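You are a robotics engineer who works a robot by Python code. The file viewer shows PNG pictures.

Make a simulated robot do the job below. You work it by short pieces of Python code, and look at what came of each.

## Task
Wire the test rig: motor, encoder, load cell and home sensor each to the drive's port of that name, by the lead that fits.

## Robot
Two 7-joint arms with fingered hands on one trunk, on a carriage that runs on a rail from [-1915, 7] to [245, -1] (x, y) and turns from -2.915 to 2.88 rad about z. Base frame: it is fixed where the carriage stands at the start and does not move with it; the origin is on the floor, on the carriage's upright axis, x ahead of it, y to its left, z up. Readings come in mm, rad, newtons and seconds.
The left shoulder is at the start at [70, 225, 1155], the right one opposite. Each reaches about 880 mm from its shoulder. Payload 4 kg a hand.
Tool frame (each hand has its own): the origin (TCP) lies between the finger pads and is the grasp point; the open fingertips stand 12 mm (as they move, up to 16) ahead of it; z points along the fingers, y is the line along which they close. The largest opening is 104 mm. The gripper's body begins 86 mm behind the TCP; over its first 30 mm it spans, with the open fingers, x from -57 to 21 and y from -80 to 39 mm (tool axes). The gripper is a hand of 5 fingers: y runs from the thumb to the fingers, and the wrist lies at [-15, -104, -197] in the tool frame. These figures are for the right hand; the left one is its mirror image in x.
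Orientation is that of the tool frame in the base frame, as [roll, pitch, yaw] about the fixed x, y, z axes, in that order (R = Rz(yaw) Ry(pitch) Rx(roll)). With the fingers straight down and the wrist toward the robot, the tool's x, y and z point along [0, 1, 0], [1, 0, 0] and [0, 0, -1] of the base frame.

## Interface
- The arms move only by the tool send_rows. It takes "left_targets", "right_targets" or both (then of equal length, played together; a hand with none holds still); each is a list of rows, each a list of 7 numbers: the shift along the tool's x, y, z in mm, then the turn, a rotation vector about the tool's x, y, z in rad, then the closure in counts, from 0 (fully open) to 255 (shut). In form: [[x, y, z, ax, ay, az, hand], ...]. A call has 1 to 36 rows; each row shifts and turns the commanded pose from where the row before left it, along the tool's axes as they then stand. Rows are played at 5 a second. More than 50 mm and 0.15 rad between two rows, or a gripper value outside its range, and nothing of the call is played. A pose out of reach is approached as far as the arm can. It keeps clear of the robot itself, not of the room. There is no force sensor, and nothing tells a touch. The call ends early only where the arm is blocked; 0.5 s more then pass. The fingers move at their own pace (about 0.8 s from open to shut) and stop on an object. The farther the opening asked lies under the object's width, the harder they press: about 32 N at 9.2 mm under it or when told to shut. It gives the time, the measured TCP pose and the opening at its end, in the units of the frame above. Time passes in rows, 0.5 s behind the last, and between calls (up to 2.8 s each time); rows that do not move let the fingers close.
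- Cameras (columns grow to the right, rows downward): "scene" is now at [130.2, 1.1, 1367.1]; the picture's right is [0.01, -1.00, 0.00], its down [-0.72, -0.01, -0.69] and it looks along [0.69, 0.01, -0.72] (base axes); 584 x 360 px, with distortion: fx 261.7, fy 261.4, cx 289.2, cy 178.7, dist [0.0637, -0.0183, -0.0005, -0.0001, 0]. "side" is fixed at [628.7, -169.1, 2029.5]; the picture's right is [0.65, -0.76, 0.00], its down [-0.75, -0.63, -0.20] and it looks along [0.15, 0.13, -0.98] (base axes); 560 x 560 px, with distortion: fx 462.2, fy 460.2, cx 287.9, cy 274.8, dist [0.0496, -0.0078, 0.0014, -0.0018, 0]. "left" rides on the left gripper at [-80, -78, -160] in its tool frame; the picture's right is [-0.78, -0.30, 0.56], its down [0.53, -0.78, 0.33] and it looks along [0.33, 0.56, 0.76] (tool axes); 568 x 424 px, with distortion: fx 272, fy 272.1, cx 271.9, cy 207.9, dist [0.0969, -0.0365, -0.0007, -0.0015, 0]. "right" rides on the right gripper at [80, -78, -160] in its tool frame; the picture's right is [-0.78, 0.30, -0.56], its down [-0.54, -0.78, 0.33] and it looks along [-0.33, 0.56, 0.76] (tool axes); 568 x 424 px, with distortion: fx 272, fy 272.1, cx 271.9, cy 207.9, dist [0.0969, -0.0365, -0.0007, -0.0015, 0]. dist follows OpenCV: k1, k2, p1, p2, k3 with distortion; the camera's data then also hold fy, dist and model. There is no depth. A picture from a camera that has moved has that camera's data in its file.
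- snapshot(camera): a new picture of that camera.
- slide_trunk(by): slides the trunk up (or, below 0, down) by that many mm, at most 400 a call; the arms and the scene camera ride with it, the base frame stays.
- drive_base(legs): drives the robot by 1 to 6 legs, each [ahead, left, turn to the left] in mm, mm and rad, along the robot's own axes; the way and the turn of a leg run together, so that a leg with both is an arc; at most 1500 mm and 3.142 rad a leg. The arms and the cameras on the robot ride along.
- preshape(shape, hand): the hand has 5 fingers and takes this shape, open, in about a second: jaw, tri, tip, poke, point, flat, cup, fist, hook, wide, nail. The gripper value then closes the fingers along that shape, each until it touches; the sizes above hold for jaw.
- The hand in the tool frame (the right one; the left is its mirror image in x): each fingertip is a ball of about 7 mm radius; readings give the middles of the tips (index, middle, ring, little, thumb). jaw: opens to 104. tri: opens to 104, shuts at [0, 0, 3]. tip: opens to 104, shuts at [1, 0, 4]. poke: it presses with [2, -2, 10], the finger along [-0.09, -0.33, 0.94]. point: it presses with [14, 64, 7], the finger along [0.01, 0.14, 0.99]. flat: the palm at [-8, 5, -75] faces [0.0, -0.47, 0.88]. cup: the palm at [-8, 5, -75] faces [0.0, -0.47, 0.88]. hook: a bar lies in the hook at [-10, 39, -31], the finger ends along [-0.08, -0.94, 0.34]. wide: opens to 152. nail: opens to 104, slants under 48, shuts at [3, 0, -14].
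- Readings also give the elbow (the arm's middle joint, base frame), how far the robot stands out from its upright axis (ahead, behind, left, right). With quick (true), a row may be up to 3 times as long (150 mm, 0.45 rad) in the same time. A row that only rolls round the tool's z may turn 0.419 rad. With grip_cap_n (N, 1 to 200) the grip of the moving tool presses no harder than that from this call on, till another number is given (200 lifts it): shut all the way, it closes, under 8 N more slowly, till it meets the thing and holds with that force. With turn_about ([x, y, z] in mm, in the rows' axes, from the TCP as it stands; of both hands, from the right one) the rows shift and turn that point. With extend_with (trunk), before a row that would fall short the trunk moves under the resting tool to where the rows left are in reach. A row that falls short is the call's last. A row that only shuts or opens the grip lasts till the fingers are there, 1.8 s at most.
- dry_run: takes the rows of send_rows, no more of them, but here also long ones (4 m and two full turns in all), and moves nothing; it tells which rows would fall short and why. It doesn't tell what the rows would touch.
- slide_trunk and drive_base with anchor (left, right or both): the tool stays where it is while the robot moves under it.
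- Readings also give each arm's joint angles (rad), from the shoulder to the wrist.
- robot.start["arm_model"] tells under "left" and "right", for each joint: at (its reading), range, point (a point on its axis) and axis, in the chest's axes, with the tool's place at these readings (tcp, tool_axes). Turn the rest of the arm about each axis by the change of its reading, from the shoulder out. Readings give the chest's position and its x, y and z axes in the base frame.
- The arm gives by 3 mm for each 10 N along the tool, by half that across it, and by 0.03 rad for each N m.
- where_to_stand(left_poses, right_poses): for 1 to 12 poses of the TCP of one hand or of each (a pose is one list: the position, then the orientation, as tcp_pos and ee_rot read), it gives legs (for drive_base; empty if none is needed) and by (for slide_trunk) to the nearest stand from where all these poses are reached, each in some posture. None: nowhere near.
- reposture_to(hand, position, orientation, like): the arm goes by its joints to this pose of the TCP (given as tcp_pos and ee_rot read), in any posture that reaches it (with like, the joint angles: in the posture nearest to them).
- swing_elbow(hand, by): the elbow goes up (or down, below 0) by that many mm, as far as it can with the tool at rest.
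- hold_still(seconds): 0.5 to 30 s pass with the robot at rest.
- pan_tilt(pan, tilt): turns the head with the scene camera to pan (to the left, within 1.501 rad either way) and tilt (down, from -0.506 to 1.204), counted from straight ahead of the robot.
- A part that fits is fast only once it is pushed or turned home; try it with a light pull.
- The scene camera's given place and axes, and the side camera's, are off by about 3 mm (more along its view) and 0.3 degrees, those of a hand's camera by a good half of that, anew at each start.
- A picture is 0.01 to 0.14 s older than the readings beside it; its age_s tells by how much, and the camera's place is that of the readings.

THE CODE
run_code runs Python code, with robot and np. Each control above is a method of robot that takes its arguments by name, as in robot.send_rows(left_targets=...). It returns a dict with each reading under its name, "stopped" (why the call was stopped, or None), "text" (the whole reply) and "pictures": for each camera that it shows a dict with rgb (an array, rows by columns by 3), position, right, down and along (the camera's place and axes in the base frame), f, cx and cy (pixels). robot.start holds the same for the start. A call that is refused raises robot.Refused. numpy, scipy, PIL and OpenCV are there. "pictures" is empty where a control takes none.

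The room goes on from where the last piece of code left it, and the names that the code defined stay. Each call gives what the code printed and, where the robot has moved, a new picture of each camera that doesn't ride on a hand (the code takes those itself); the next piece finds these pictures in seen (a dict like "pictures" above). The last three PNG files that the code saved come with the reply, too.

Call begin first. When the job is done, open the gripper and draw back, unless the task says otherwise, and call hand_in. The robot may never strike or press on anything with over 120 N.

Request:
begin()

```text
The code runs in /workdir/runs/start0.
t: 0.0
left_tcp_pos: [622.0, 173.3, 1112.3]
left_ee_rot: [-3.14, 0.001, 1.571]
left_width: 103.8
left_shape: jaw
left_fingertips: [[-5.9, 57.3, 3.1], [11.2, 58.7, 4.3], [27.6, 60.5, -0.1], [42.3, 56.4, -18.5], [-0.3, -58.8, 2.0]]
left_joint angles: [1.258, 0.417, -0.583, 1.66, 0.689, -1.943, 0.614]
left_elbow: [374.6, 354.7, 1076.3]
right_tcp_pos: [502.2, -369.8, 1125.5]
right_ee_rot: [-3.141, 0.001, 1.571]
right_width: 103.7
right_shape: jaw
right_fingertips: [[6.1, 57.4, 2.7], [-11.1, 59.3, 4.2], [-28.6, 58.3, 0.4], [-42.4, 57.1, -19.4], [0.5, -58.7, 1.8]]
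right_joint angles: [1.157, 1.169, -0.489, 1.955, -1.876, 1.751, -2.59]
right_elbow: [207.1, -534.7, 1113.4]
trunk travel left (down, up): [-650.0, 290.0]
robot x, y, heading: [-1.2, 1.9, 0.001]
stands out: [698.0, 2135.0, 430.0, 612.0]
chest position: [-0.7, 0.3, 1155.4]
chest axes: [[1.0, 0.0, 0.0], [0.0, 1.0, 0.0], [0.0, 0.0, 1.0]]
head pan, tilt: [0.014, 0.81]
at 0 s; pictures: scene, side
```

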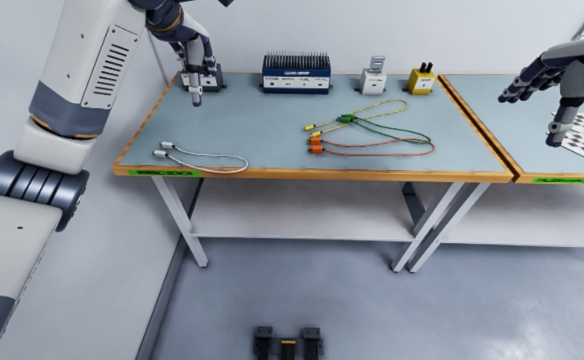

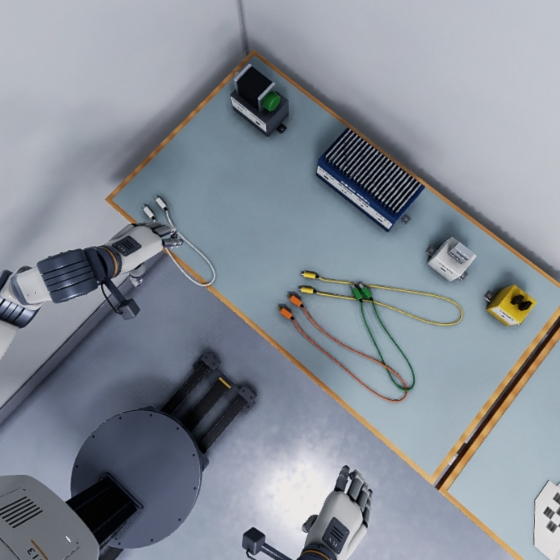

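```python
import json, os
print(robot.start.keys())
for k,v in robot.start.items():
    if k not in ('pictures','text'): print(k, v)
for c,p in robot.start['pictures'].items():
    print(c,{k:(v if k!='rgb' else v.shape) for k,v in p.items()})
from PIL import Image
def save(p,name,scale=2,box=None):
    im=Image.fromarray(p['rgb'] if isinstance(p,dict) else p)
    if box: im=im.crop(box)
    im=im.resize((int(im.width*scale),int(im.height*scale)),Image.BICUBIC)
    im.save(name)
r=robot.snapshot(camera='left'); print(r.keys()); print(r['text'])
save(r['pictures']['left'],'l.png')
r=robot.snapshot(camera='right');save(r['pictures']['right'],'r.png')
save(robot.start['pictures']['scene'],'s.png',4,(130,30,460,200))
```

```text
dict_keys(['stopped', 'text', 't', 'left_tcp_pos', 'left_ee_rot', 'left_width', 'left_shape', 'left_fingertips', 'left_joint angles', 'left_elbow', 'right_tcp_pos', 'right_ee_rot', 'right_width', 'right_shape', 'right_fingertips', 'right_joint angles', 'right_elbow', 'trunk travel left (down, up)', 'robot x, y, heading', 'stands out', 'chest position', 'chest axes', 'head pan, tilt', 'pictures', 'arm_model'])
stopped None
t 0.0
left_tcp_pos [622.0, 173.3, 1112.3]
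left_ee_rot [-3.14, 0.001, 1.571]
left_width 103.8
left_shape jaw
left_fingertips [[-5.9, 57.3, 3.1], [11.2, 58.7, 4.3], [27.6, 60.5, -0.1], [42.3, 56.4, -18.5], [-0.3, -58.8, 2.0]]
left_joint angles [1.258, 0.417, -0.583, 1.66, 0.689, -1.943, 0.614]
left_elbow [374.6, 354.7, 1076.3]
right_tcp_pos [502.2, -369.8, 1125.5]
right_ee_rot [-3.141, 0.001, 1.571]
right_width 103.7
right_shape jaw
right_fingertips [[6.1, 57.4, 2.7], [-11.1, 59.3, 4.2], [-28.6, 58.3, 0.4], [-42.4, 57.1, -19.4], [0.5, -58.7, 1.8]]
right_joint angles [1.157, 1.169, -0.489, 1.955, -1.876, 1.751, -2.59]
right_elbow [207.1, -534.7, 1113.4]
trunk travel left (down, up) [-650.0, 290.0]
robot x, y, heading [-1.2, 1.9, 0.001]
stands out [698.0, 2135.0, 430.0, 612.0]
chest position [-0.7, 0.3, 1155.4]
chest axes [[1.0, 0.0, 0.0], [0.0, 1.0, 0.0], [0.0, 0.0, 1.0]]
head pan, tilt [0.014, 0.81]
arm_model {'left': {'at': [1.25873, 0.41696, -0.58259, 1.66051, 0.69028, -1.94325, 0.61523], 'range': [[-1.15192, 2.96706], [-0.40143, 2.56563], [-2.56563, 2.56563], [0.03491, 2.51327], [-2.86234, 2.86234], [-2.00713, 2.00713], [-3.00197, 3.00197]], 'point': [[70.0, 155.0, 0.0], [70.0, 225.0, 0.0], [158.7, 266.3, -28.6], [375.2, 352.6, -80.9], [433.2, 304.8, -8.5], [517.7, 187.8, 154.3], [550.8, 187.9, 110.4]], 'axis': [[0.0, -1.0, 0.0], [0.307, 0.0, 0.9517], [-0.8702, -0.405, 0.2807], [0.1529, -0.7635, -0.6275], [-0.3886, 0.5373, -0.7485], [-0.4606, -0.8168, -0.3472], [-0.6018, -0.0001, 0.7986]], 'slides': [False, False, False, False, False, False, False], 'tcp': [622.2, 172.9, -42.9], 'tool_axes': [[-0.0003, 1.0, -0.0001], [1.0, 0.0003, 0.0], [0.0, -0.0001, -1.0]]}, 'right': {'at': [1.15698, 1.16885, -0.48852, 1.95477, -1.87553, 1.75022, -2.59077], 'range': [[-1.15192, 2.96706], [-0.40143, 2.56563], [-2.56563, 2.56563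], [0.03491, 2.51327], [-2.86234, 2.86234], [-2.00713, 2.00713], [-3.00197, 3.00197]], 'point': [[70.0, -155.0, 0.0], [70.0, -225.0, 0.0], [106.5, -318.9, -16.0], [206.8, -534.2, -40.8], [276.5, -497.2, 27.4], [398.8, -385.2, 168.3], [431.9, -385.1, 124.4]], 'axis': [[0.0, -1.0, 0.0], [-0.402, 0.0, -0.9156], [0.3581, -0.9203, -0.1573], [-0.5554, -0.3454, 0.7565], [0.5617, 0.515, 0.6475], [-0.4183, 0.852, -0.3148], [0.6022, 0.0007, -0.7984]], 'slides': [False, False, False, False, False, False, False], 'tcp': [503.3, -370.0, -28.9], 'tool_axes': [[-0.0005, 1.0, 0.0004], [1.0, 0.0005, 0.0004], [0.0004, 0.0004, -1.0]]}}
scene {'position': array([1.3020e+02, 1.1000e+00, 1.3671e+03]), 'right': array([ 0.0135, -0.9999,  0.    ]), 'down': array([-0.7237, -0.0098, -0.6901]), 'along': array([ 0.69  ,  0.0093, -0.7237]), 'f': 261.7, 'cx': 289.2, 'cy': 178.7, 'fy': 261.4, 'dist': array([ 0.0637, -0.0183, -0.0005, -0.0001,  0.    ]), 'model': 'radial', 'age_s': 0.04, 'rgb': (360, 584, 3)}
right {'position': array([ 426.4, -289.5, 1285.6]), 'right': array([ 0.2973, -0.7764,  0.5557]), 'down': array([-0.7762, -0.5355, -0.3329]), 'along': array([ 0.5561, -0.3324, -0.7619]), 'f': 272.0, 'cx': 271.9, 'cy': 207.9, 'fy': 272.1, 'dist': array([ 0.0969, -0.0365, -0.0007, -0.0015,  0.    ]), 'model': 'radial', 'age_s': 0.031, 'rgb': (424, 568, 3)}
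left {'position': array([ 542.8,   92.7, 1272.4]), 'right': array([-0.2964, -0.7762, -0.5565]), 'down': array([-0.7776,  0.5344, -0.3313]), 'along': array([ 0.5545,  0.3345, -0.762 ]), 'f': 272.0, 'cx': 271.9, 'cy': 207.9, 'fy': 272.1, 'dist': array([ 0.0969, -0.0365, -0.0007, -0.0015,  0.    ]), 'model': 'radial', 'age_s': 0.023, 'rgb': (424, 568, 3)}
side {'position': array([ 628.7, -169.1, 2029.5]), 'right': array([ 0.646 , -0.7633,  0.    ]), 'down': array([-0.7474, -0.6326, -0.2031]), 'along': array([ 0.155 ,  0.1312, -0.9792]), 'f': 462.2, 'cx': 287.9, 'cy': 274.8, 'fy': 460.2, 'dist': array([ 0.0496, -0.0078,  0.0014, -0.0018,  0.    ]), 'model': 'radial', 'age_s': 0.072, 'rgb': (560, 560, 3)}
dict_keys(['stopped', 'text', 'taken', 'pictures'])
taken
at 0 s; pictures: l.png, r.png, s.png
```

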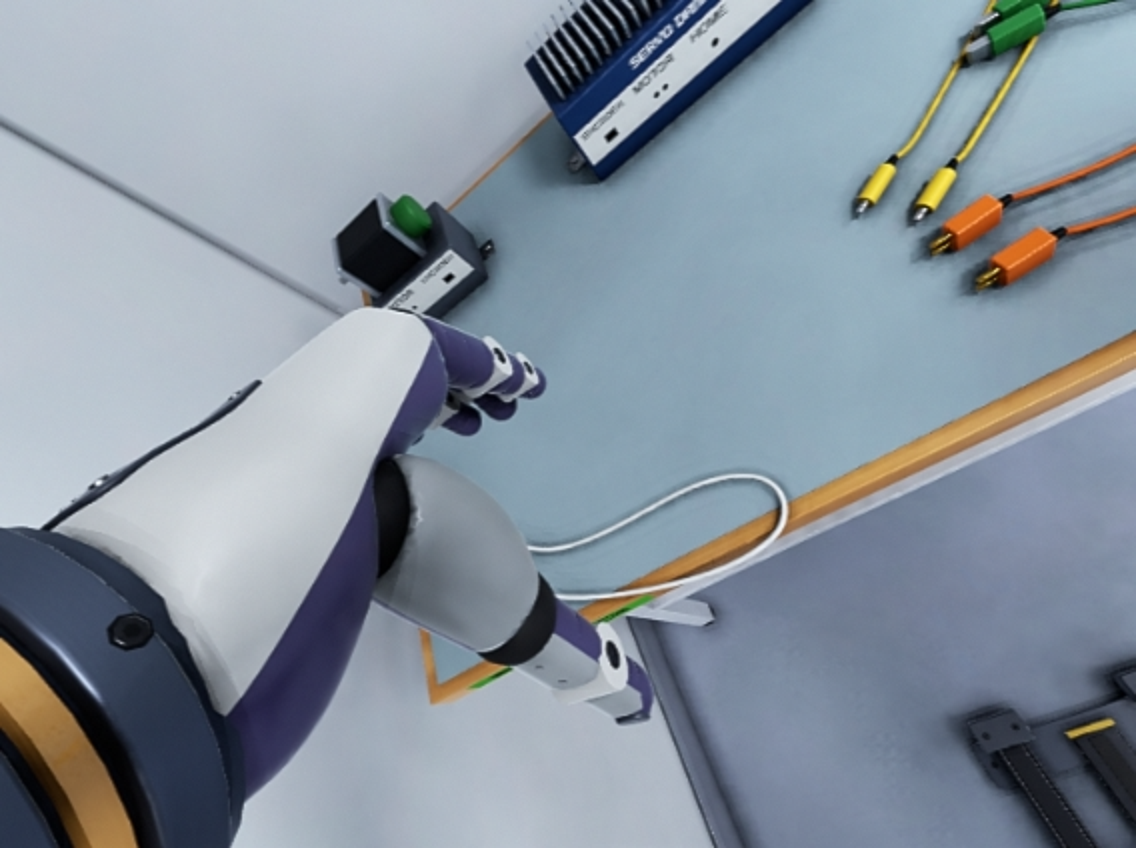

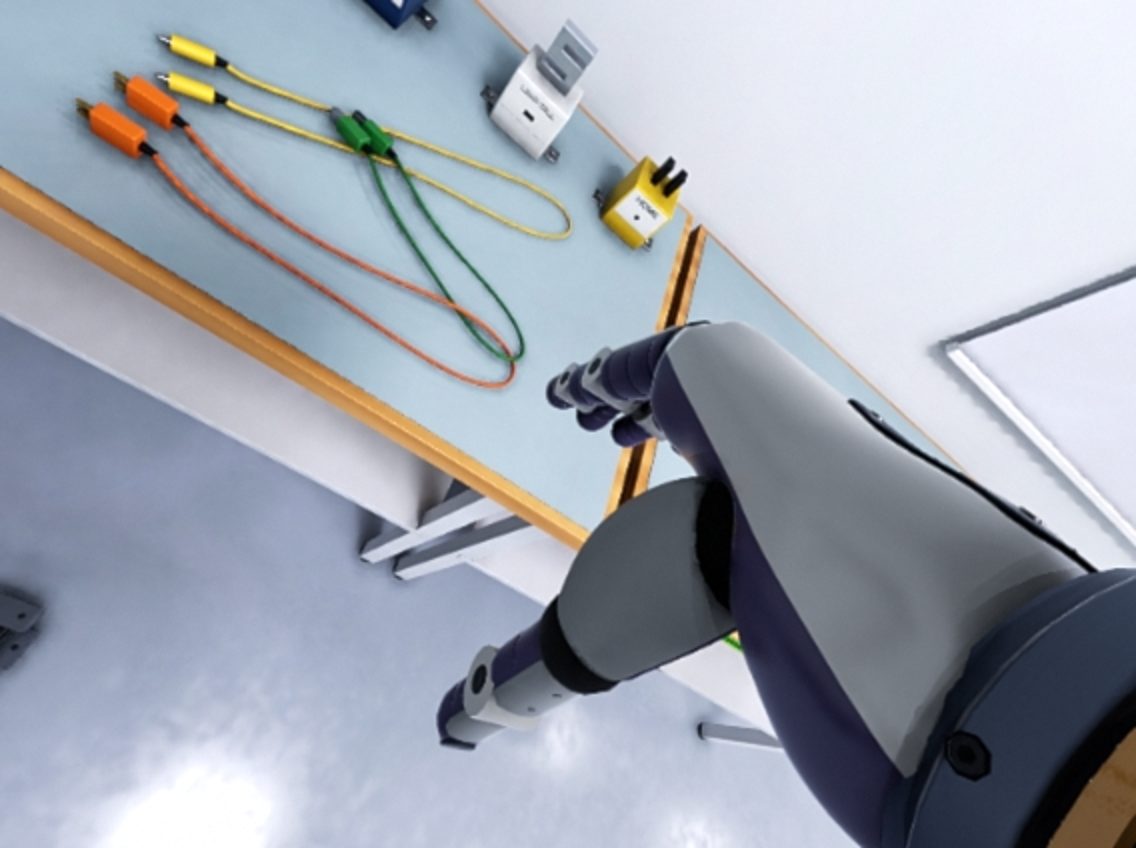

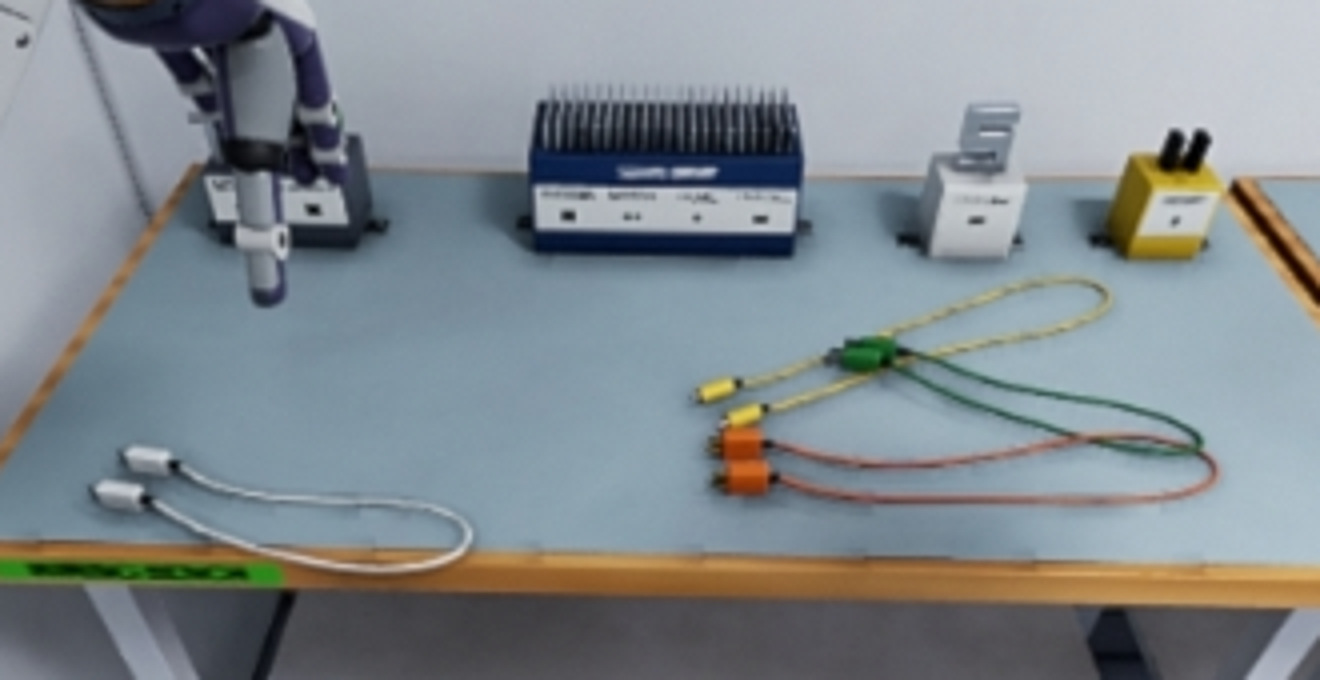

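```python
import time, cv2
from scipy.spatial.transform import Rotation as Rot
from PIL import ImageDraw
np.set_printoptions(precision=2,suppress=True,linewidth=150)
def Kof(p): return np.array([[p['f'],0,p['cx']],[0,p.get('fy',p['f']),p['cy']],[0,0,1.]])
def Rof(p):
    R=np.array([p['right'],p['down'],p['along']],float)
    U,S,V=np.linalg.svd(R); return U@V
def ray(p,uv):
    x=cv2.undistortPointsIter(np.array([[uv]],float),Kof(p),np.array(p['dist'],float),None,None,(cv2.TERM_CRITERIA_COUNT|cv2.TERM_CRITERIA_EPS,50,1e-9))[0,0]
    d=Rof(p).T@np.array([x[0],x[1],1.]); return np.array(p['position'],float),d/np.linalg.norm(d)
def proj(p,X):
    X=np.atleast_2d(np.array(X,float)); Xc=(X-np.array(p['position']))@Rof(p).T
    uv,_=cv2.projectPoints(Xc,np.zeros(3),np.zeros(3),Kof(p),np.array(p['dist'],float))
    return uv[:,0] if len(X)>1 else uv[0,0]
def onplane(p,uv,val,ax=2):
    o,d=ray(p,uv); return o+d*(val-o[ax])/d[ax]
def tri(obs):
    A=np.zeros((3,3));b=np.zeros(3);rs=[]
    for p,uv in obs:
        o,d=ray(p,uv);M=np.eye(3)-np.outer(d,d);A+=M;b+=M@o;rs.append((o,M))
    X=np.linalg.solve(A,b)
    return X,[round(float(np.linalg.norm(M@(X-o))),2) for o,M in rs]
P0=robot.start['pictures']
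sc,sd,L,R_=P0['scene'],P0['side'],P0['left'],P0['right']
print('bench FL corner',tri([(sc,(112,167)),(sd,(106,199))]))
print('bench FR corner',tri([(sc,(514,176)),(sd,(433,484))]))
print('yellow plug1',tri([(sc,(309,127.5)),(sd,(310,274.5)),(L,(439,92)),(R_,(96,25))]))
print('orange plug2',tri([(sc,(316.5,149)),(sd,(286,312)),(L,(511,128)),(R_,(58,65))]))
print('enc port drive',tri([(sc,(272,84)),(L,(306,67.5))]))
print('home port drive',tri([(sc,(304.3,84.5)),(L,(357.5,21))]))
print('enc port motor',tri([(sc,(208.3,82.3)),(L,(224.5,139))]))
print('load',tri([(sc,(374.3,85)),(R_,(264.5,58))]))
print('home',tri([(sc,(423.8,85.3)),(R_,(318.3,108.7))]))
save(sd,'sd.png',4,(100,40,380,320))
save(sd,'sd2.png',4,(260,200,560,430))
```

```text
bench FL corner (array([659.6 , 496.22, 851.33]), [2.66, 2.66])
bench FR corner (array([ 651.3 , -601.82,  839.68]), [0.55, 0.55])
yellow plug1 (array([849.66, -55.58, 855.28]), [2.47, 2.6, 2.87, 2.55])
orange plug2 (array([733.82, -73.22, 860.77]), [2.26, 3.37, 2.78, 3.48])
enc port drive (array([1037.65,   76.  ,  911.84]), [0.39, 0.39])
home port drive (array([1054.58,  -40.95,  901.08]), [1.76, 1.76])
enc port motor (array([1031.53,  299.85,  917.27]), [3.06, 3.06])
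load (array([1071.2 , -305.12,  889.16]), [2.57, 2.57])
home (array([1070.37, -485.65,  887.99]), [1.48, 1.48])
at 0 s; pictures: sd.png, sd2.png
```

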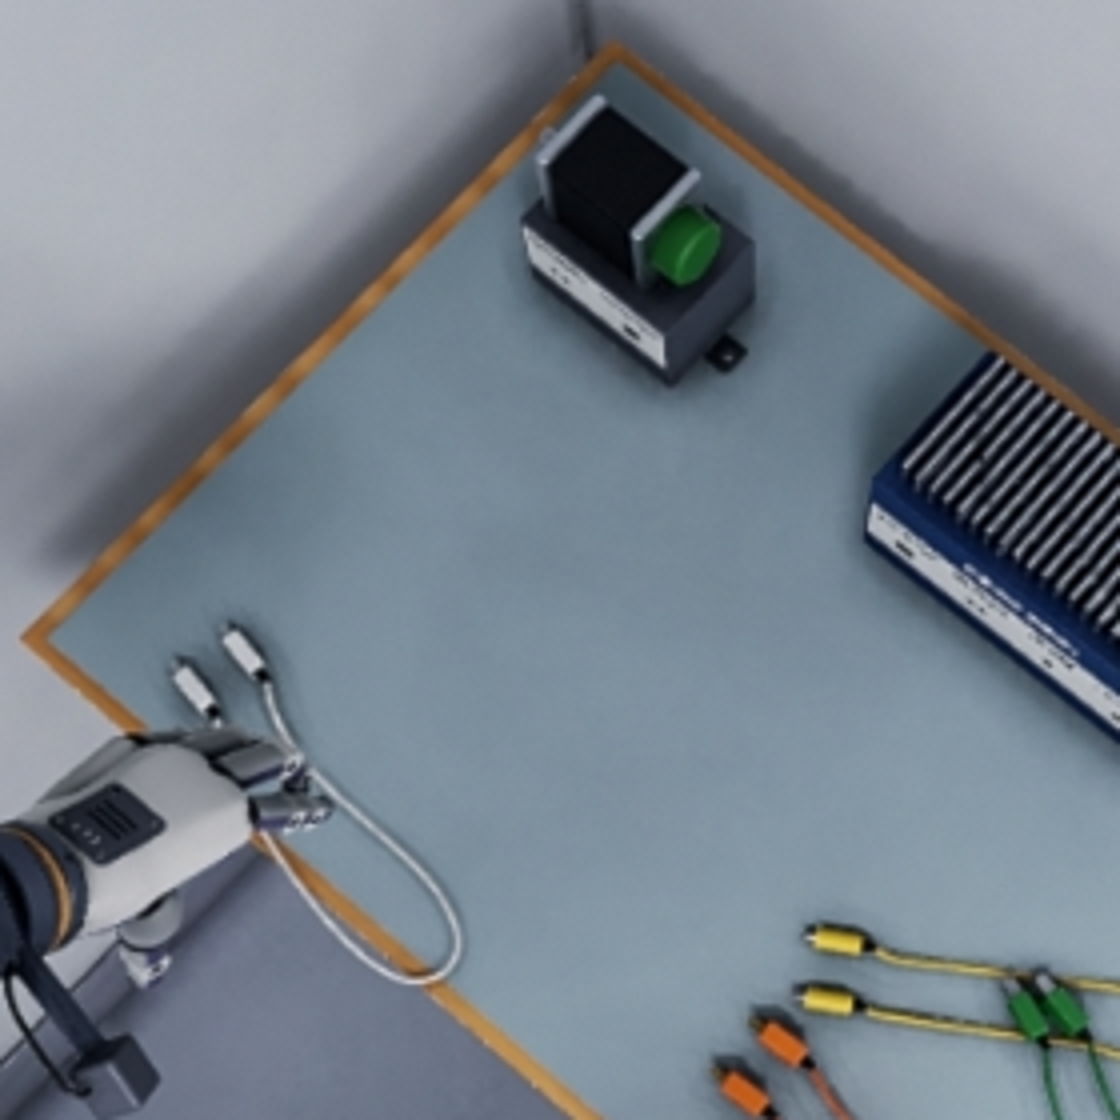

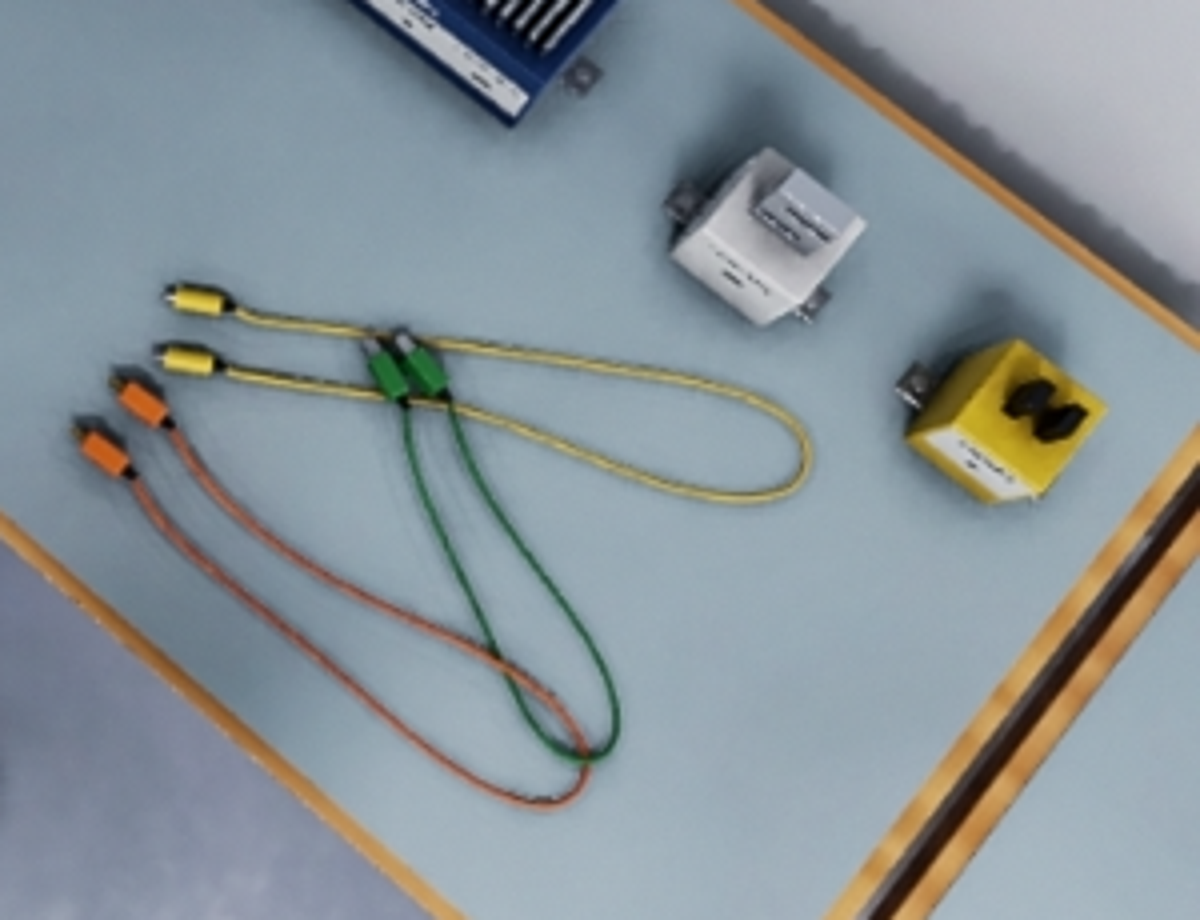

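```python
for uv in [(153,358),(190,245),(137,358)]:
    print('wall floor',onplane(sc,uv,0))
print('bench back-left',onplane(sd,(253.5,51),850),onplane(sc,(179,71),850))
print('bench back right',onplane(sd,(559,287),850))
print('FL',onplane(sd,(106,199),850),'FR',onplane(sd,(433,484),850))
for uv in [(264,136),(232,105),(318,176),(388,231),(451,281),(506,326)]:
    print(uv,onplane(sd,uv,850))
for shape in ['tri','tip','nail']:
    r=robot.preshape(shape=shape,hand='right'); print(shape,r['right_fingertips'],r['right_width'])
    for c in (180,220,255):
        r=robot.send_rows(right_targets=[[0,0,0,0,0,0,c]]*3); print(c,r['right_fingertips'],r['right_width'])
    save(robot.snapshot(camera='right')['pictures']['right'],shape+'.png',1.5)
    r=robot.send_rows(right_targets=[[0,0,0,0,0,0,0]]*2)
print(r['text'])
```

```text
wall floor [365.44 586.24   0.  ]
wall floor [897.81 582.48   0.  ]
wall floor [365.91 653.74  -0.  ]
bench back-left [1254.65  489.11  850.  ] [1265.11  496.27  850.  ]
bench back right [1239.76 -561.08  850.  ]
FL [660.49 494.08 850.  ] FR [ 651.43 -597.61  850.  ]
(264, 136) [1073.83  294.06  850.  ]
(232, 105) [1087.2   423.73  850.  ]
(318, 176) [1079.16  104.63  850.  ]
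(388, 231) [1078.24 -136.85  850.  ]
(451, 281) [1075.76 -343.79  850.  ]
(506, 326) [1070.47 -516.96  850.  ]
tri [[8.5, 57.9, 2.3], [-9.0, 59.0, 3.5], [-25.1, -7.4, -50.4], [-35.2, -9.0, -54.6], [0.5, -58.7, 1.8]] 102.3
180 [[8.7, 21.8, 3.7], [-8.1, 21.7, 4.7], [-25.1, -7.3, -54.7], [-36.5, -7.6, -62.4], [-0.5, -23.1, 2.8]] 31.0
220 [[8.5, 13.3, 2.2], [-8.9, 13.0, 3.1], [-25.1, -7.3, -54.7], [-36.5, -7.6, -62.4], [-0.3, -13.3, 2.5]] 14.3
255 [[10.1, 4.0, 2.7], [-8.5, 0.9, 2.8], [-23.6, -7.0, -60.1], [-35.4, -7.8, -66.5], [0.8, 1.4, 1.6]] 0.0
tip [[1.6, 58.0, 2.4], [-9.8, -4.0, -45.2], [-24.8, -7.1, -54.9], [-37.5, -8.1, -62.3], [-0.6, -59.3, 0.5]] 97.6
180 [[-1.1, 22.1, 3.7], [-9.0, -4.3, -46.9], [-24.8, -7.1, -54.9], [-35.7, -8.0, -61.9], [-0.1, -23.0, 2.9]] 31.4
220 [[-0.3, 13.6, 4.3], [-9.0, -4.3, -46.9], [-25.3, -7.0, -55.4], [-37.7, -8.1, -62.3], [0.5, -15.0, 2.0]] 15.4
255 [[6.1, -16.4, -6.2], [-8.9, -2.3, -53.6], [-25.6, -6.7, -60.8], [-35.9, -9.4, -67.0], [-5.4, 10.0, -4.8]] 0.0
nail [[-0.7, 58.0, 2.1], [-9.1, -2.9, -47.1], [-24.5, -7.1, -55.7], [-37.5, -9.5, -61.9], [0.8, -60.5, 1.5]] 93.7
180 [[1.4, 21.8, -14.1], [-9.1, -4.2, -47.2], [-25.6, -6.4, -55.1], [-35.9, -7.6, -61.5], [0.8, -23.3, -15.0]] 30.5
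220 [[3.0, 13.8, -13.6], [-9.1, -4.2, -47.2], [-25.6, -6.4, -55.1], [-37.4, -8.1, -61.0], [3.0, -15.2, -14.7]] 14.6
255 [[4.1, 2.9, -14.7], [-8.0, -4.6, -52.9], [-25.4, -6.1, -59.8], [-36.1, -7.4, -66.1], [2.3, -5.9, -15.4]] 0.1
t: 35.8
left_tcp_pos: [622.0, 173.3, 1112.3]
left_ee_rot: [-3.14, 0.001, 1.571]
left_width: 103.8
left_shape: jaw
left_fingertips: [[-5.9, 57.3, 3.1], [11.2, 58.7, 4.3], [27.6, 60.5, -0.1], [42.3, 56.4, -18.5], [-0.3, -58.8, 2.0]]
left_joint angles: [1.258, 0.417, -0.583, 1.66, 0.689, -1.943, 0.614]
left_elbow: [374.6, 354.7, 1076.3]
right_tcp_pos: [502.2, -369.8, 1125.5]
right_ee_rot: [-3.141, 0.001, 1.571]
right_width: 94.3
right_shape: nail
right_fingertips: [[0.6, 53.8, 4.0], [-8.3, -4.0, -47.3], [-24.6, -7.2, -55.0], [-36.6, -8.0, -61.9], [-0.2, -59.3, 1.4]]
right_joint angles: [1.157, 1.169, -0.489, 1.955, -1.876, 1.751, -2.59]
right_elbow: [207.1, -534.7, 1113.4]
right joints allow a turn about the tool's z of: [2.443, -0.349]
trunk travel left (down, up): [-650.0, 290.0]
robot x, y, heading: [-1.2, 1.9, 0.001]
stands out: [698.0, 2135.0, 430.0, 612.0]
chest position: [-0.7, 0.3, 1155.4]
chest axes: [[1.0, 0.0, 0.0], [0.0, 1.0, 0.0], [0.0, 0.0, 1.0]]
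head pan, tilt: [0.014, 0.81]
at 36 s; pictures: scene, side, tri.png, tip.png, nail.png
```

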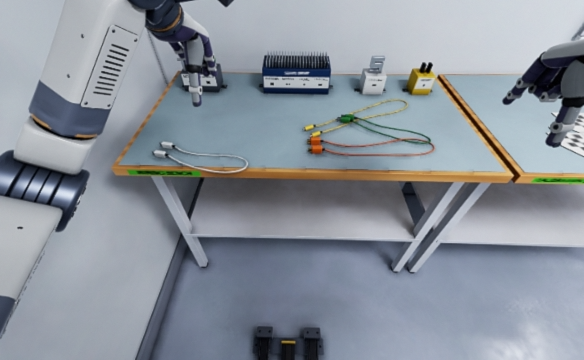

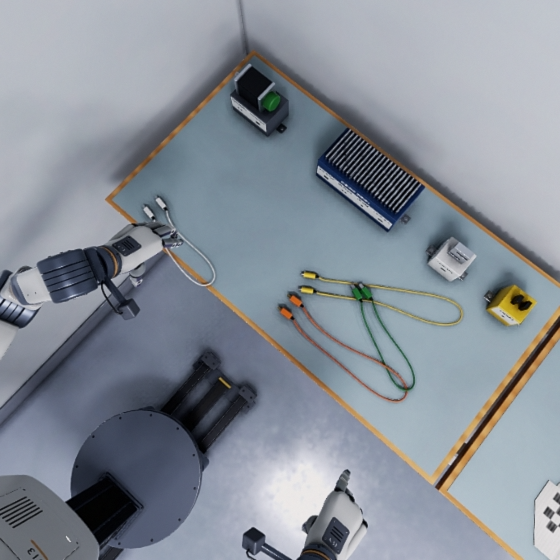

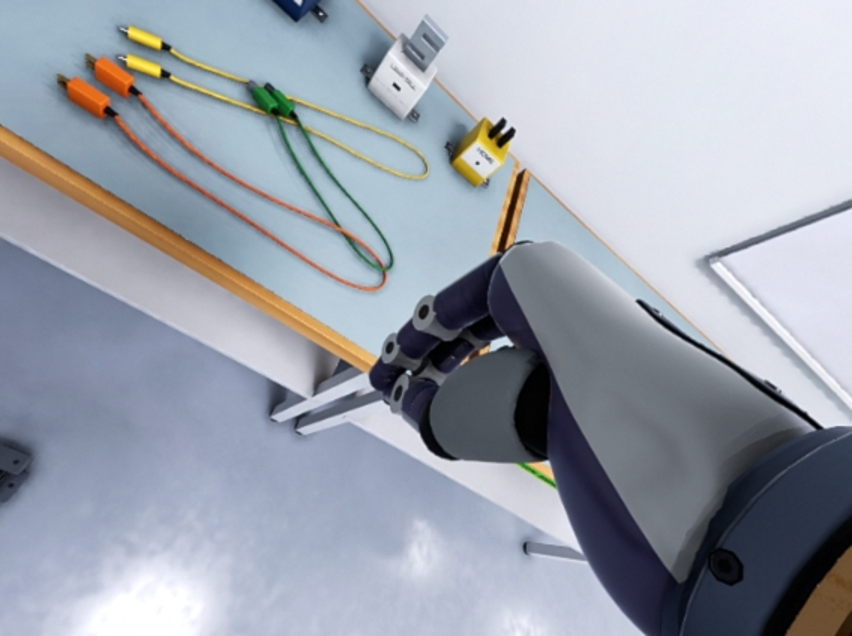

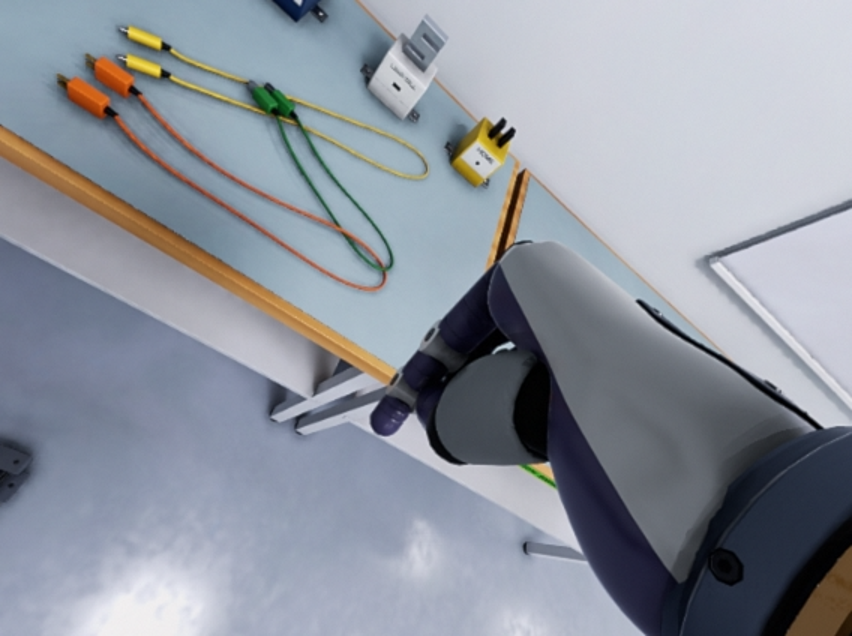

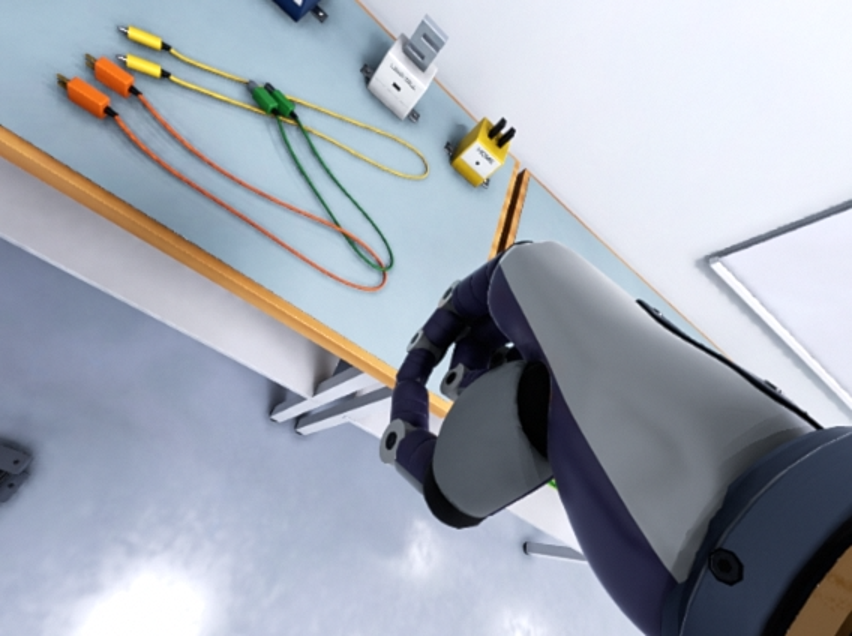

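```python
S={}
GR={'left':0,'right':0}
def upd(r):
    for k,v in r.items():
        if k not in('pictures',): S[k]=v
    if r.get('stopped'): print('STOPPED:',r['stopped'])
    return r
upd(r)
def pose(h):
    return np.array(S[h+'_tcp_pos'],float),Rot.from_euler('xyz',S[h+'_ee_rot']).as_matrix()
def rpy(R): return [float(x) for x in Rot.from_matrix(R).as_euler('xyz')]
def mkrows(p0,R0,p1,R1,g,step=35,rstep=0.11,nmin=1):
    w=Rot.from_matrix(R0.T@R1).as_rotvec()
    n=int(max(nmin,np.ceil(np.linalg.norm(p1-p0)/step),np.ceil(np.linalg.norm(w)/rstep)))
    rows=[];R=R0.copy();dp=(p1-p0)/n;dR=Rot.from_rotvec(w/n).as_matrix()
    for i in range(n):
        rows.append([float(x) for x in R.T@dp]+[float(x) for x in w/n]+[float(g)]);R=R@dR
    return rows
def send(h,rows,**kw):
    for i in range(0,len(rows),36):
        r=upd(robot.send_rows(**{h+'_targets':rows[i:i+36]},**kw))
        if r.get('stopped'): break
    GR[h]=rows[-1][6]
    return r
def move(h,p=None,R=None,g=None,step=35,rstep=0.11,nmin=1,quiet=False,**kw):
    p0,R0=pose(h)
    p=p0 if p is None else np.array(p,float); R=R0 if R is None else R
    g=GR[h] if g is None else g
    r=send(h,mkrows(p0,R0,p,R,g,step,rstep,nmin),**kw)
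    p1,R1=pose(h)
    if not quiet: print(h,'at',p1,'err',p1-p,'rot err %.3f'%np.linalg.norm(Rot.from_matrix(R1.T@R).as_rotvec()),'w',S[h+'_width'],'elbow',S[h+'_elbow'])
    return r
def rel(h,d,g=None,n=1,w=(0,0,0),**kw):
    # shift in base axes, from the commanded pose
    p0,R0=pose(h); g=GR[h] if g is None else g
    dt=R0.T@np.array(d,float)/n; wt=R0.T@np.array(w,float)/n
    return send(h,[[float(x) for x in dt]+[float(x) for x in wt]+[float(g)]]*n,**kw)
def dry(h,wps):
    p0,R0=pose(h);rows=[]
    for p,R in wps:
        rows+=mkrows(p0,R0,np.array(p,float),R,GR[h],step=150,rstep=0.45);p0,R0=np.array(p,float),R
    r=robot.dry_run(**{h+'_targets':rows}); print(r['text']); return r
def snap(c):
    p=robot.snapshot(camera=c)['pictures'][c]; p=dict(p)
    if c in('left','right'): p['tool']=pose(c)
    return p
AM=robot.start['arm_model']
def fk(h,q,allp=False):
    m=AM[h];R=np.eye(3);t=np.zeros(3);pts=[]
    for i in range(7):
        a=np.array(m['axis'][i]);a=a/np.linalg.norm(a);c=np.array(m['point'][i])
        pts.append(R@c+t)
        Ri=Rot.from_rotvec(a*(q[i]-m['at'][i])).as_matrix()
        t=R@(c-Ri@c)+t;R=R@Ri
    p=R@np.array(m['tcp'])+t;Rt=R@np.array(m['tool_axes']).T
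    return (p,Rt,pts) if allp else (p,Rt)
r=upd(robot.preshape(shape='tri',hand='right'))
r=upd(robot.preshape(shape='tri',hand='left'))
r=upd(robot.drive_base(legs=[[240,0,0]]));print(r['text'])
for h in('left','right'):
    p,R=fk(h,S[h+'_joint angles']);print(np.array(S['chest axes']).T@p+S['chest position'],pose(h)[0])
save(snap('left'),'l.png');save(snap('right'),'r.png')
```

```text
t: 42.1
left_tcp_pos: [865.7, 172.7, 1110.0]
left_ee_rot: [-3.136, 0.001, 1.569]
left_width: 101.9
left_shape: tri
left_fingertips: [[-7.7, 57.9, 4.1], [9.0, 58.7, 3.7], [25.5, -6.6, -54.9], [37.1, -9.4, -61.7], [0.0, -59.8, 1.9]]
left_joint angles: [1.26, 0.417, -0.583, 1.66, 0.691, -1.944, 0.614]
left_elbow: [615.3, 353.2, 1074.1]
right_tcp_pos: [747.0, -369.7, 1125.0]
right_ee_rot: [-3.136, -0.001, 1.57]
right_width: 96.2
right_shape: tri
right_fingertips: [[8.6, 58.6, 2.7], [-9.4, 58.2, 4.3], [-24.6, -7.2, -55.0], [-36.6, -8.0, -61.9], [-0.2, -59.3, 1.4]]
right_joint angles: [1.157, 1.168, -0.489, 1.953, -1.876, 1.752, -2.592]
right_elbow: [447.9, -535.8, 1115.4]
trunk travel left (down, up): [-650.0, 290.0]
robot x, y, heading: [237.8, 1.7, 0.003]
stands out: [702.0, 2375.0, 430.0, 612.0]
chest position: [242.9, 0.0, 1155.0]
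chest axes: [[1.0, 0.0, -0.0034], [0.0, 1.0, 0.0003], [0.0034, -0.0003, 1.0]]
head pan, tilt: [0.014, 0.81]
[ 864.85  173.   1110.43] [ 865.7  172.7 1110. ]
[ 746.19 -370.36 1123.89] [ 747.  -369.7 1125. ]
at 44 s; pictures: scene, side, l.png, r.png
```

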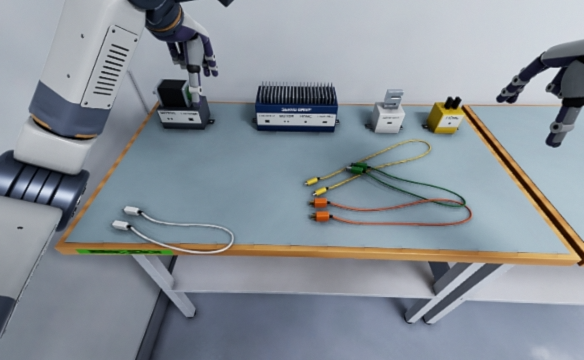

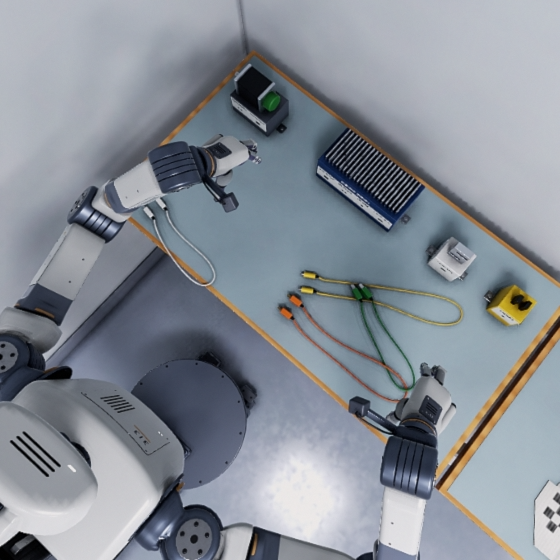

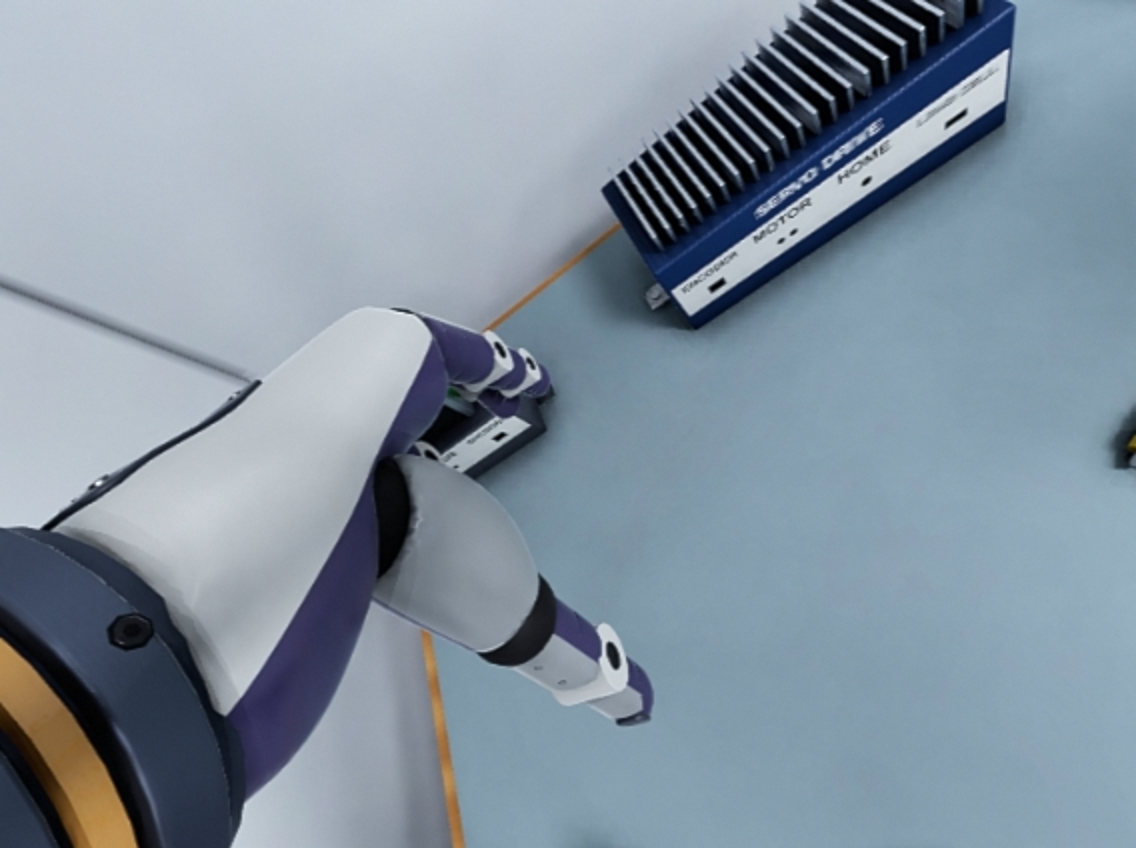

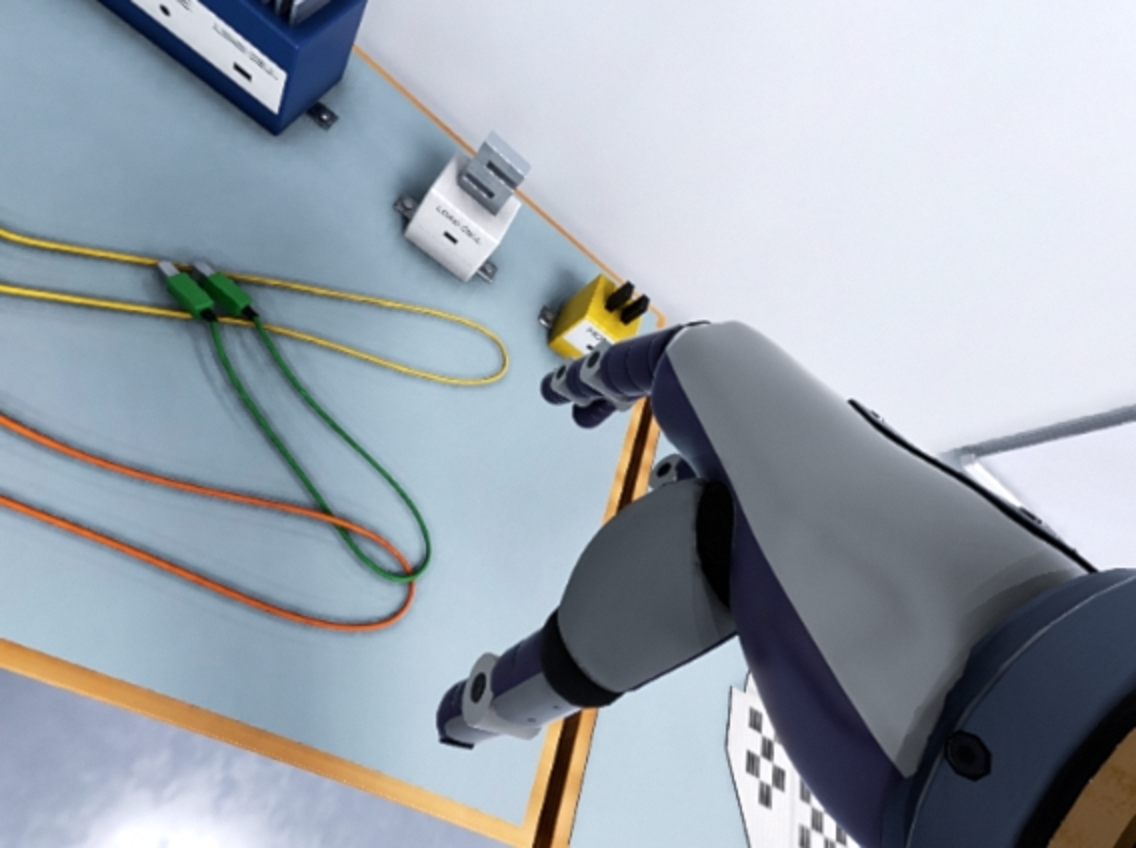

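```python
Rstd=np.array([[0,1,0],[1,0,0],[0,0,-1.]])
def Rz(a): return Rot.from_euler('z',a,degrees=True).as_matrix()
def Ry(a): return Rot.from_euler('y',a,degrees=True).as_matrix()
def Rx(a): return Rot.from_euler('x',a,degrees=True).as_matrix()
V={}
dry('right',[((740,-190,960),Rstd)])
move('right',(740,-190,960),Rstd)
V['a1']=snap('right');save(V['a1'],'a1.png',3,(0,60,360,400))
move('right',(860,-270,950),Rstd)
V['a2']=snap('right');save(V['a2'],'a2.png',3,(0,0,360,400))
```

```text
every row is in reach
right fingertips at the last pose, as now bent (base frame): [[796.0, -182.0, 958.0], [796.0, -200.0, 957.0], [730.0, -216.0, 1016.0], [729.0, -227.0, 1023.0], [678.0, -191.0, 959.0]]
right at [ 736.3 -190.3  958.6] err [-3.7 -0.3 -1.4] rot err 0.008 w 96.2 elbow [507.9, -470.5, 1023.0]
right at [ 859.2 -268.9  951.7] err [-0.8  1.1  1.7] rot err 0.006 w 96.2 elbow [521.0, -467.6, 1038.5]
at 52 s; pictures: scene, side, a1.png, a2.png
```

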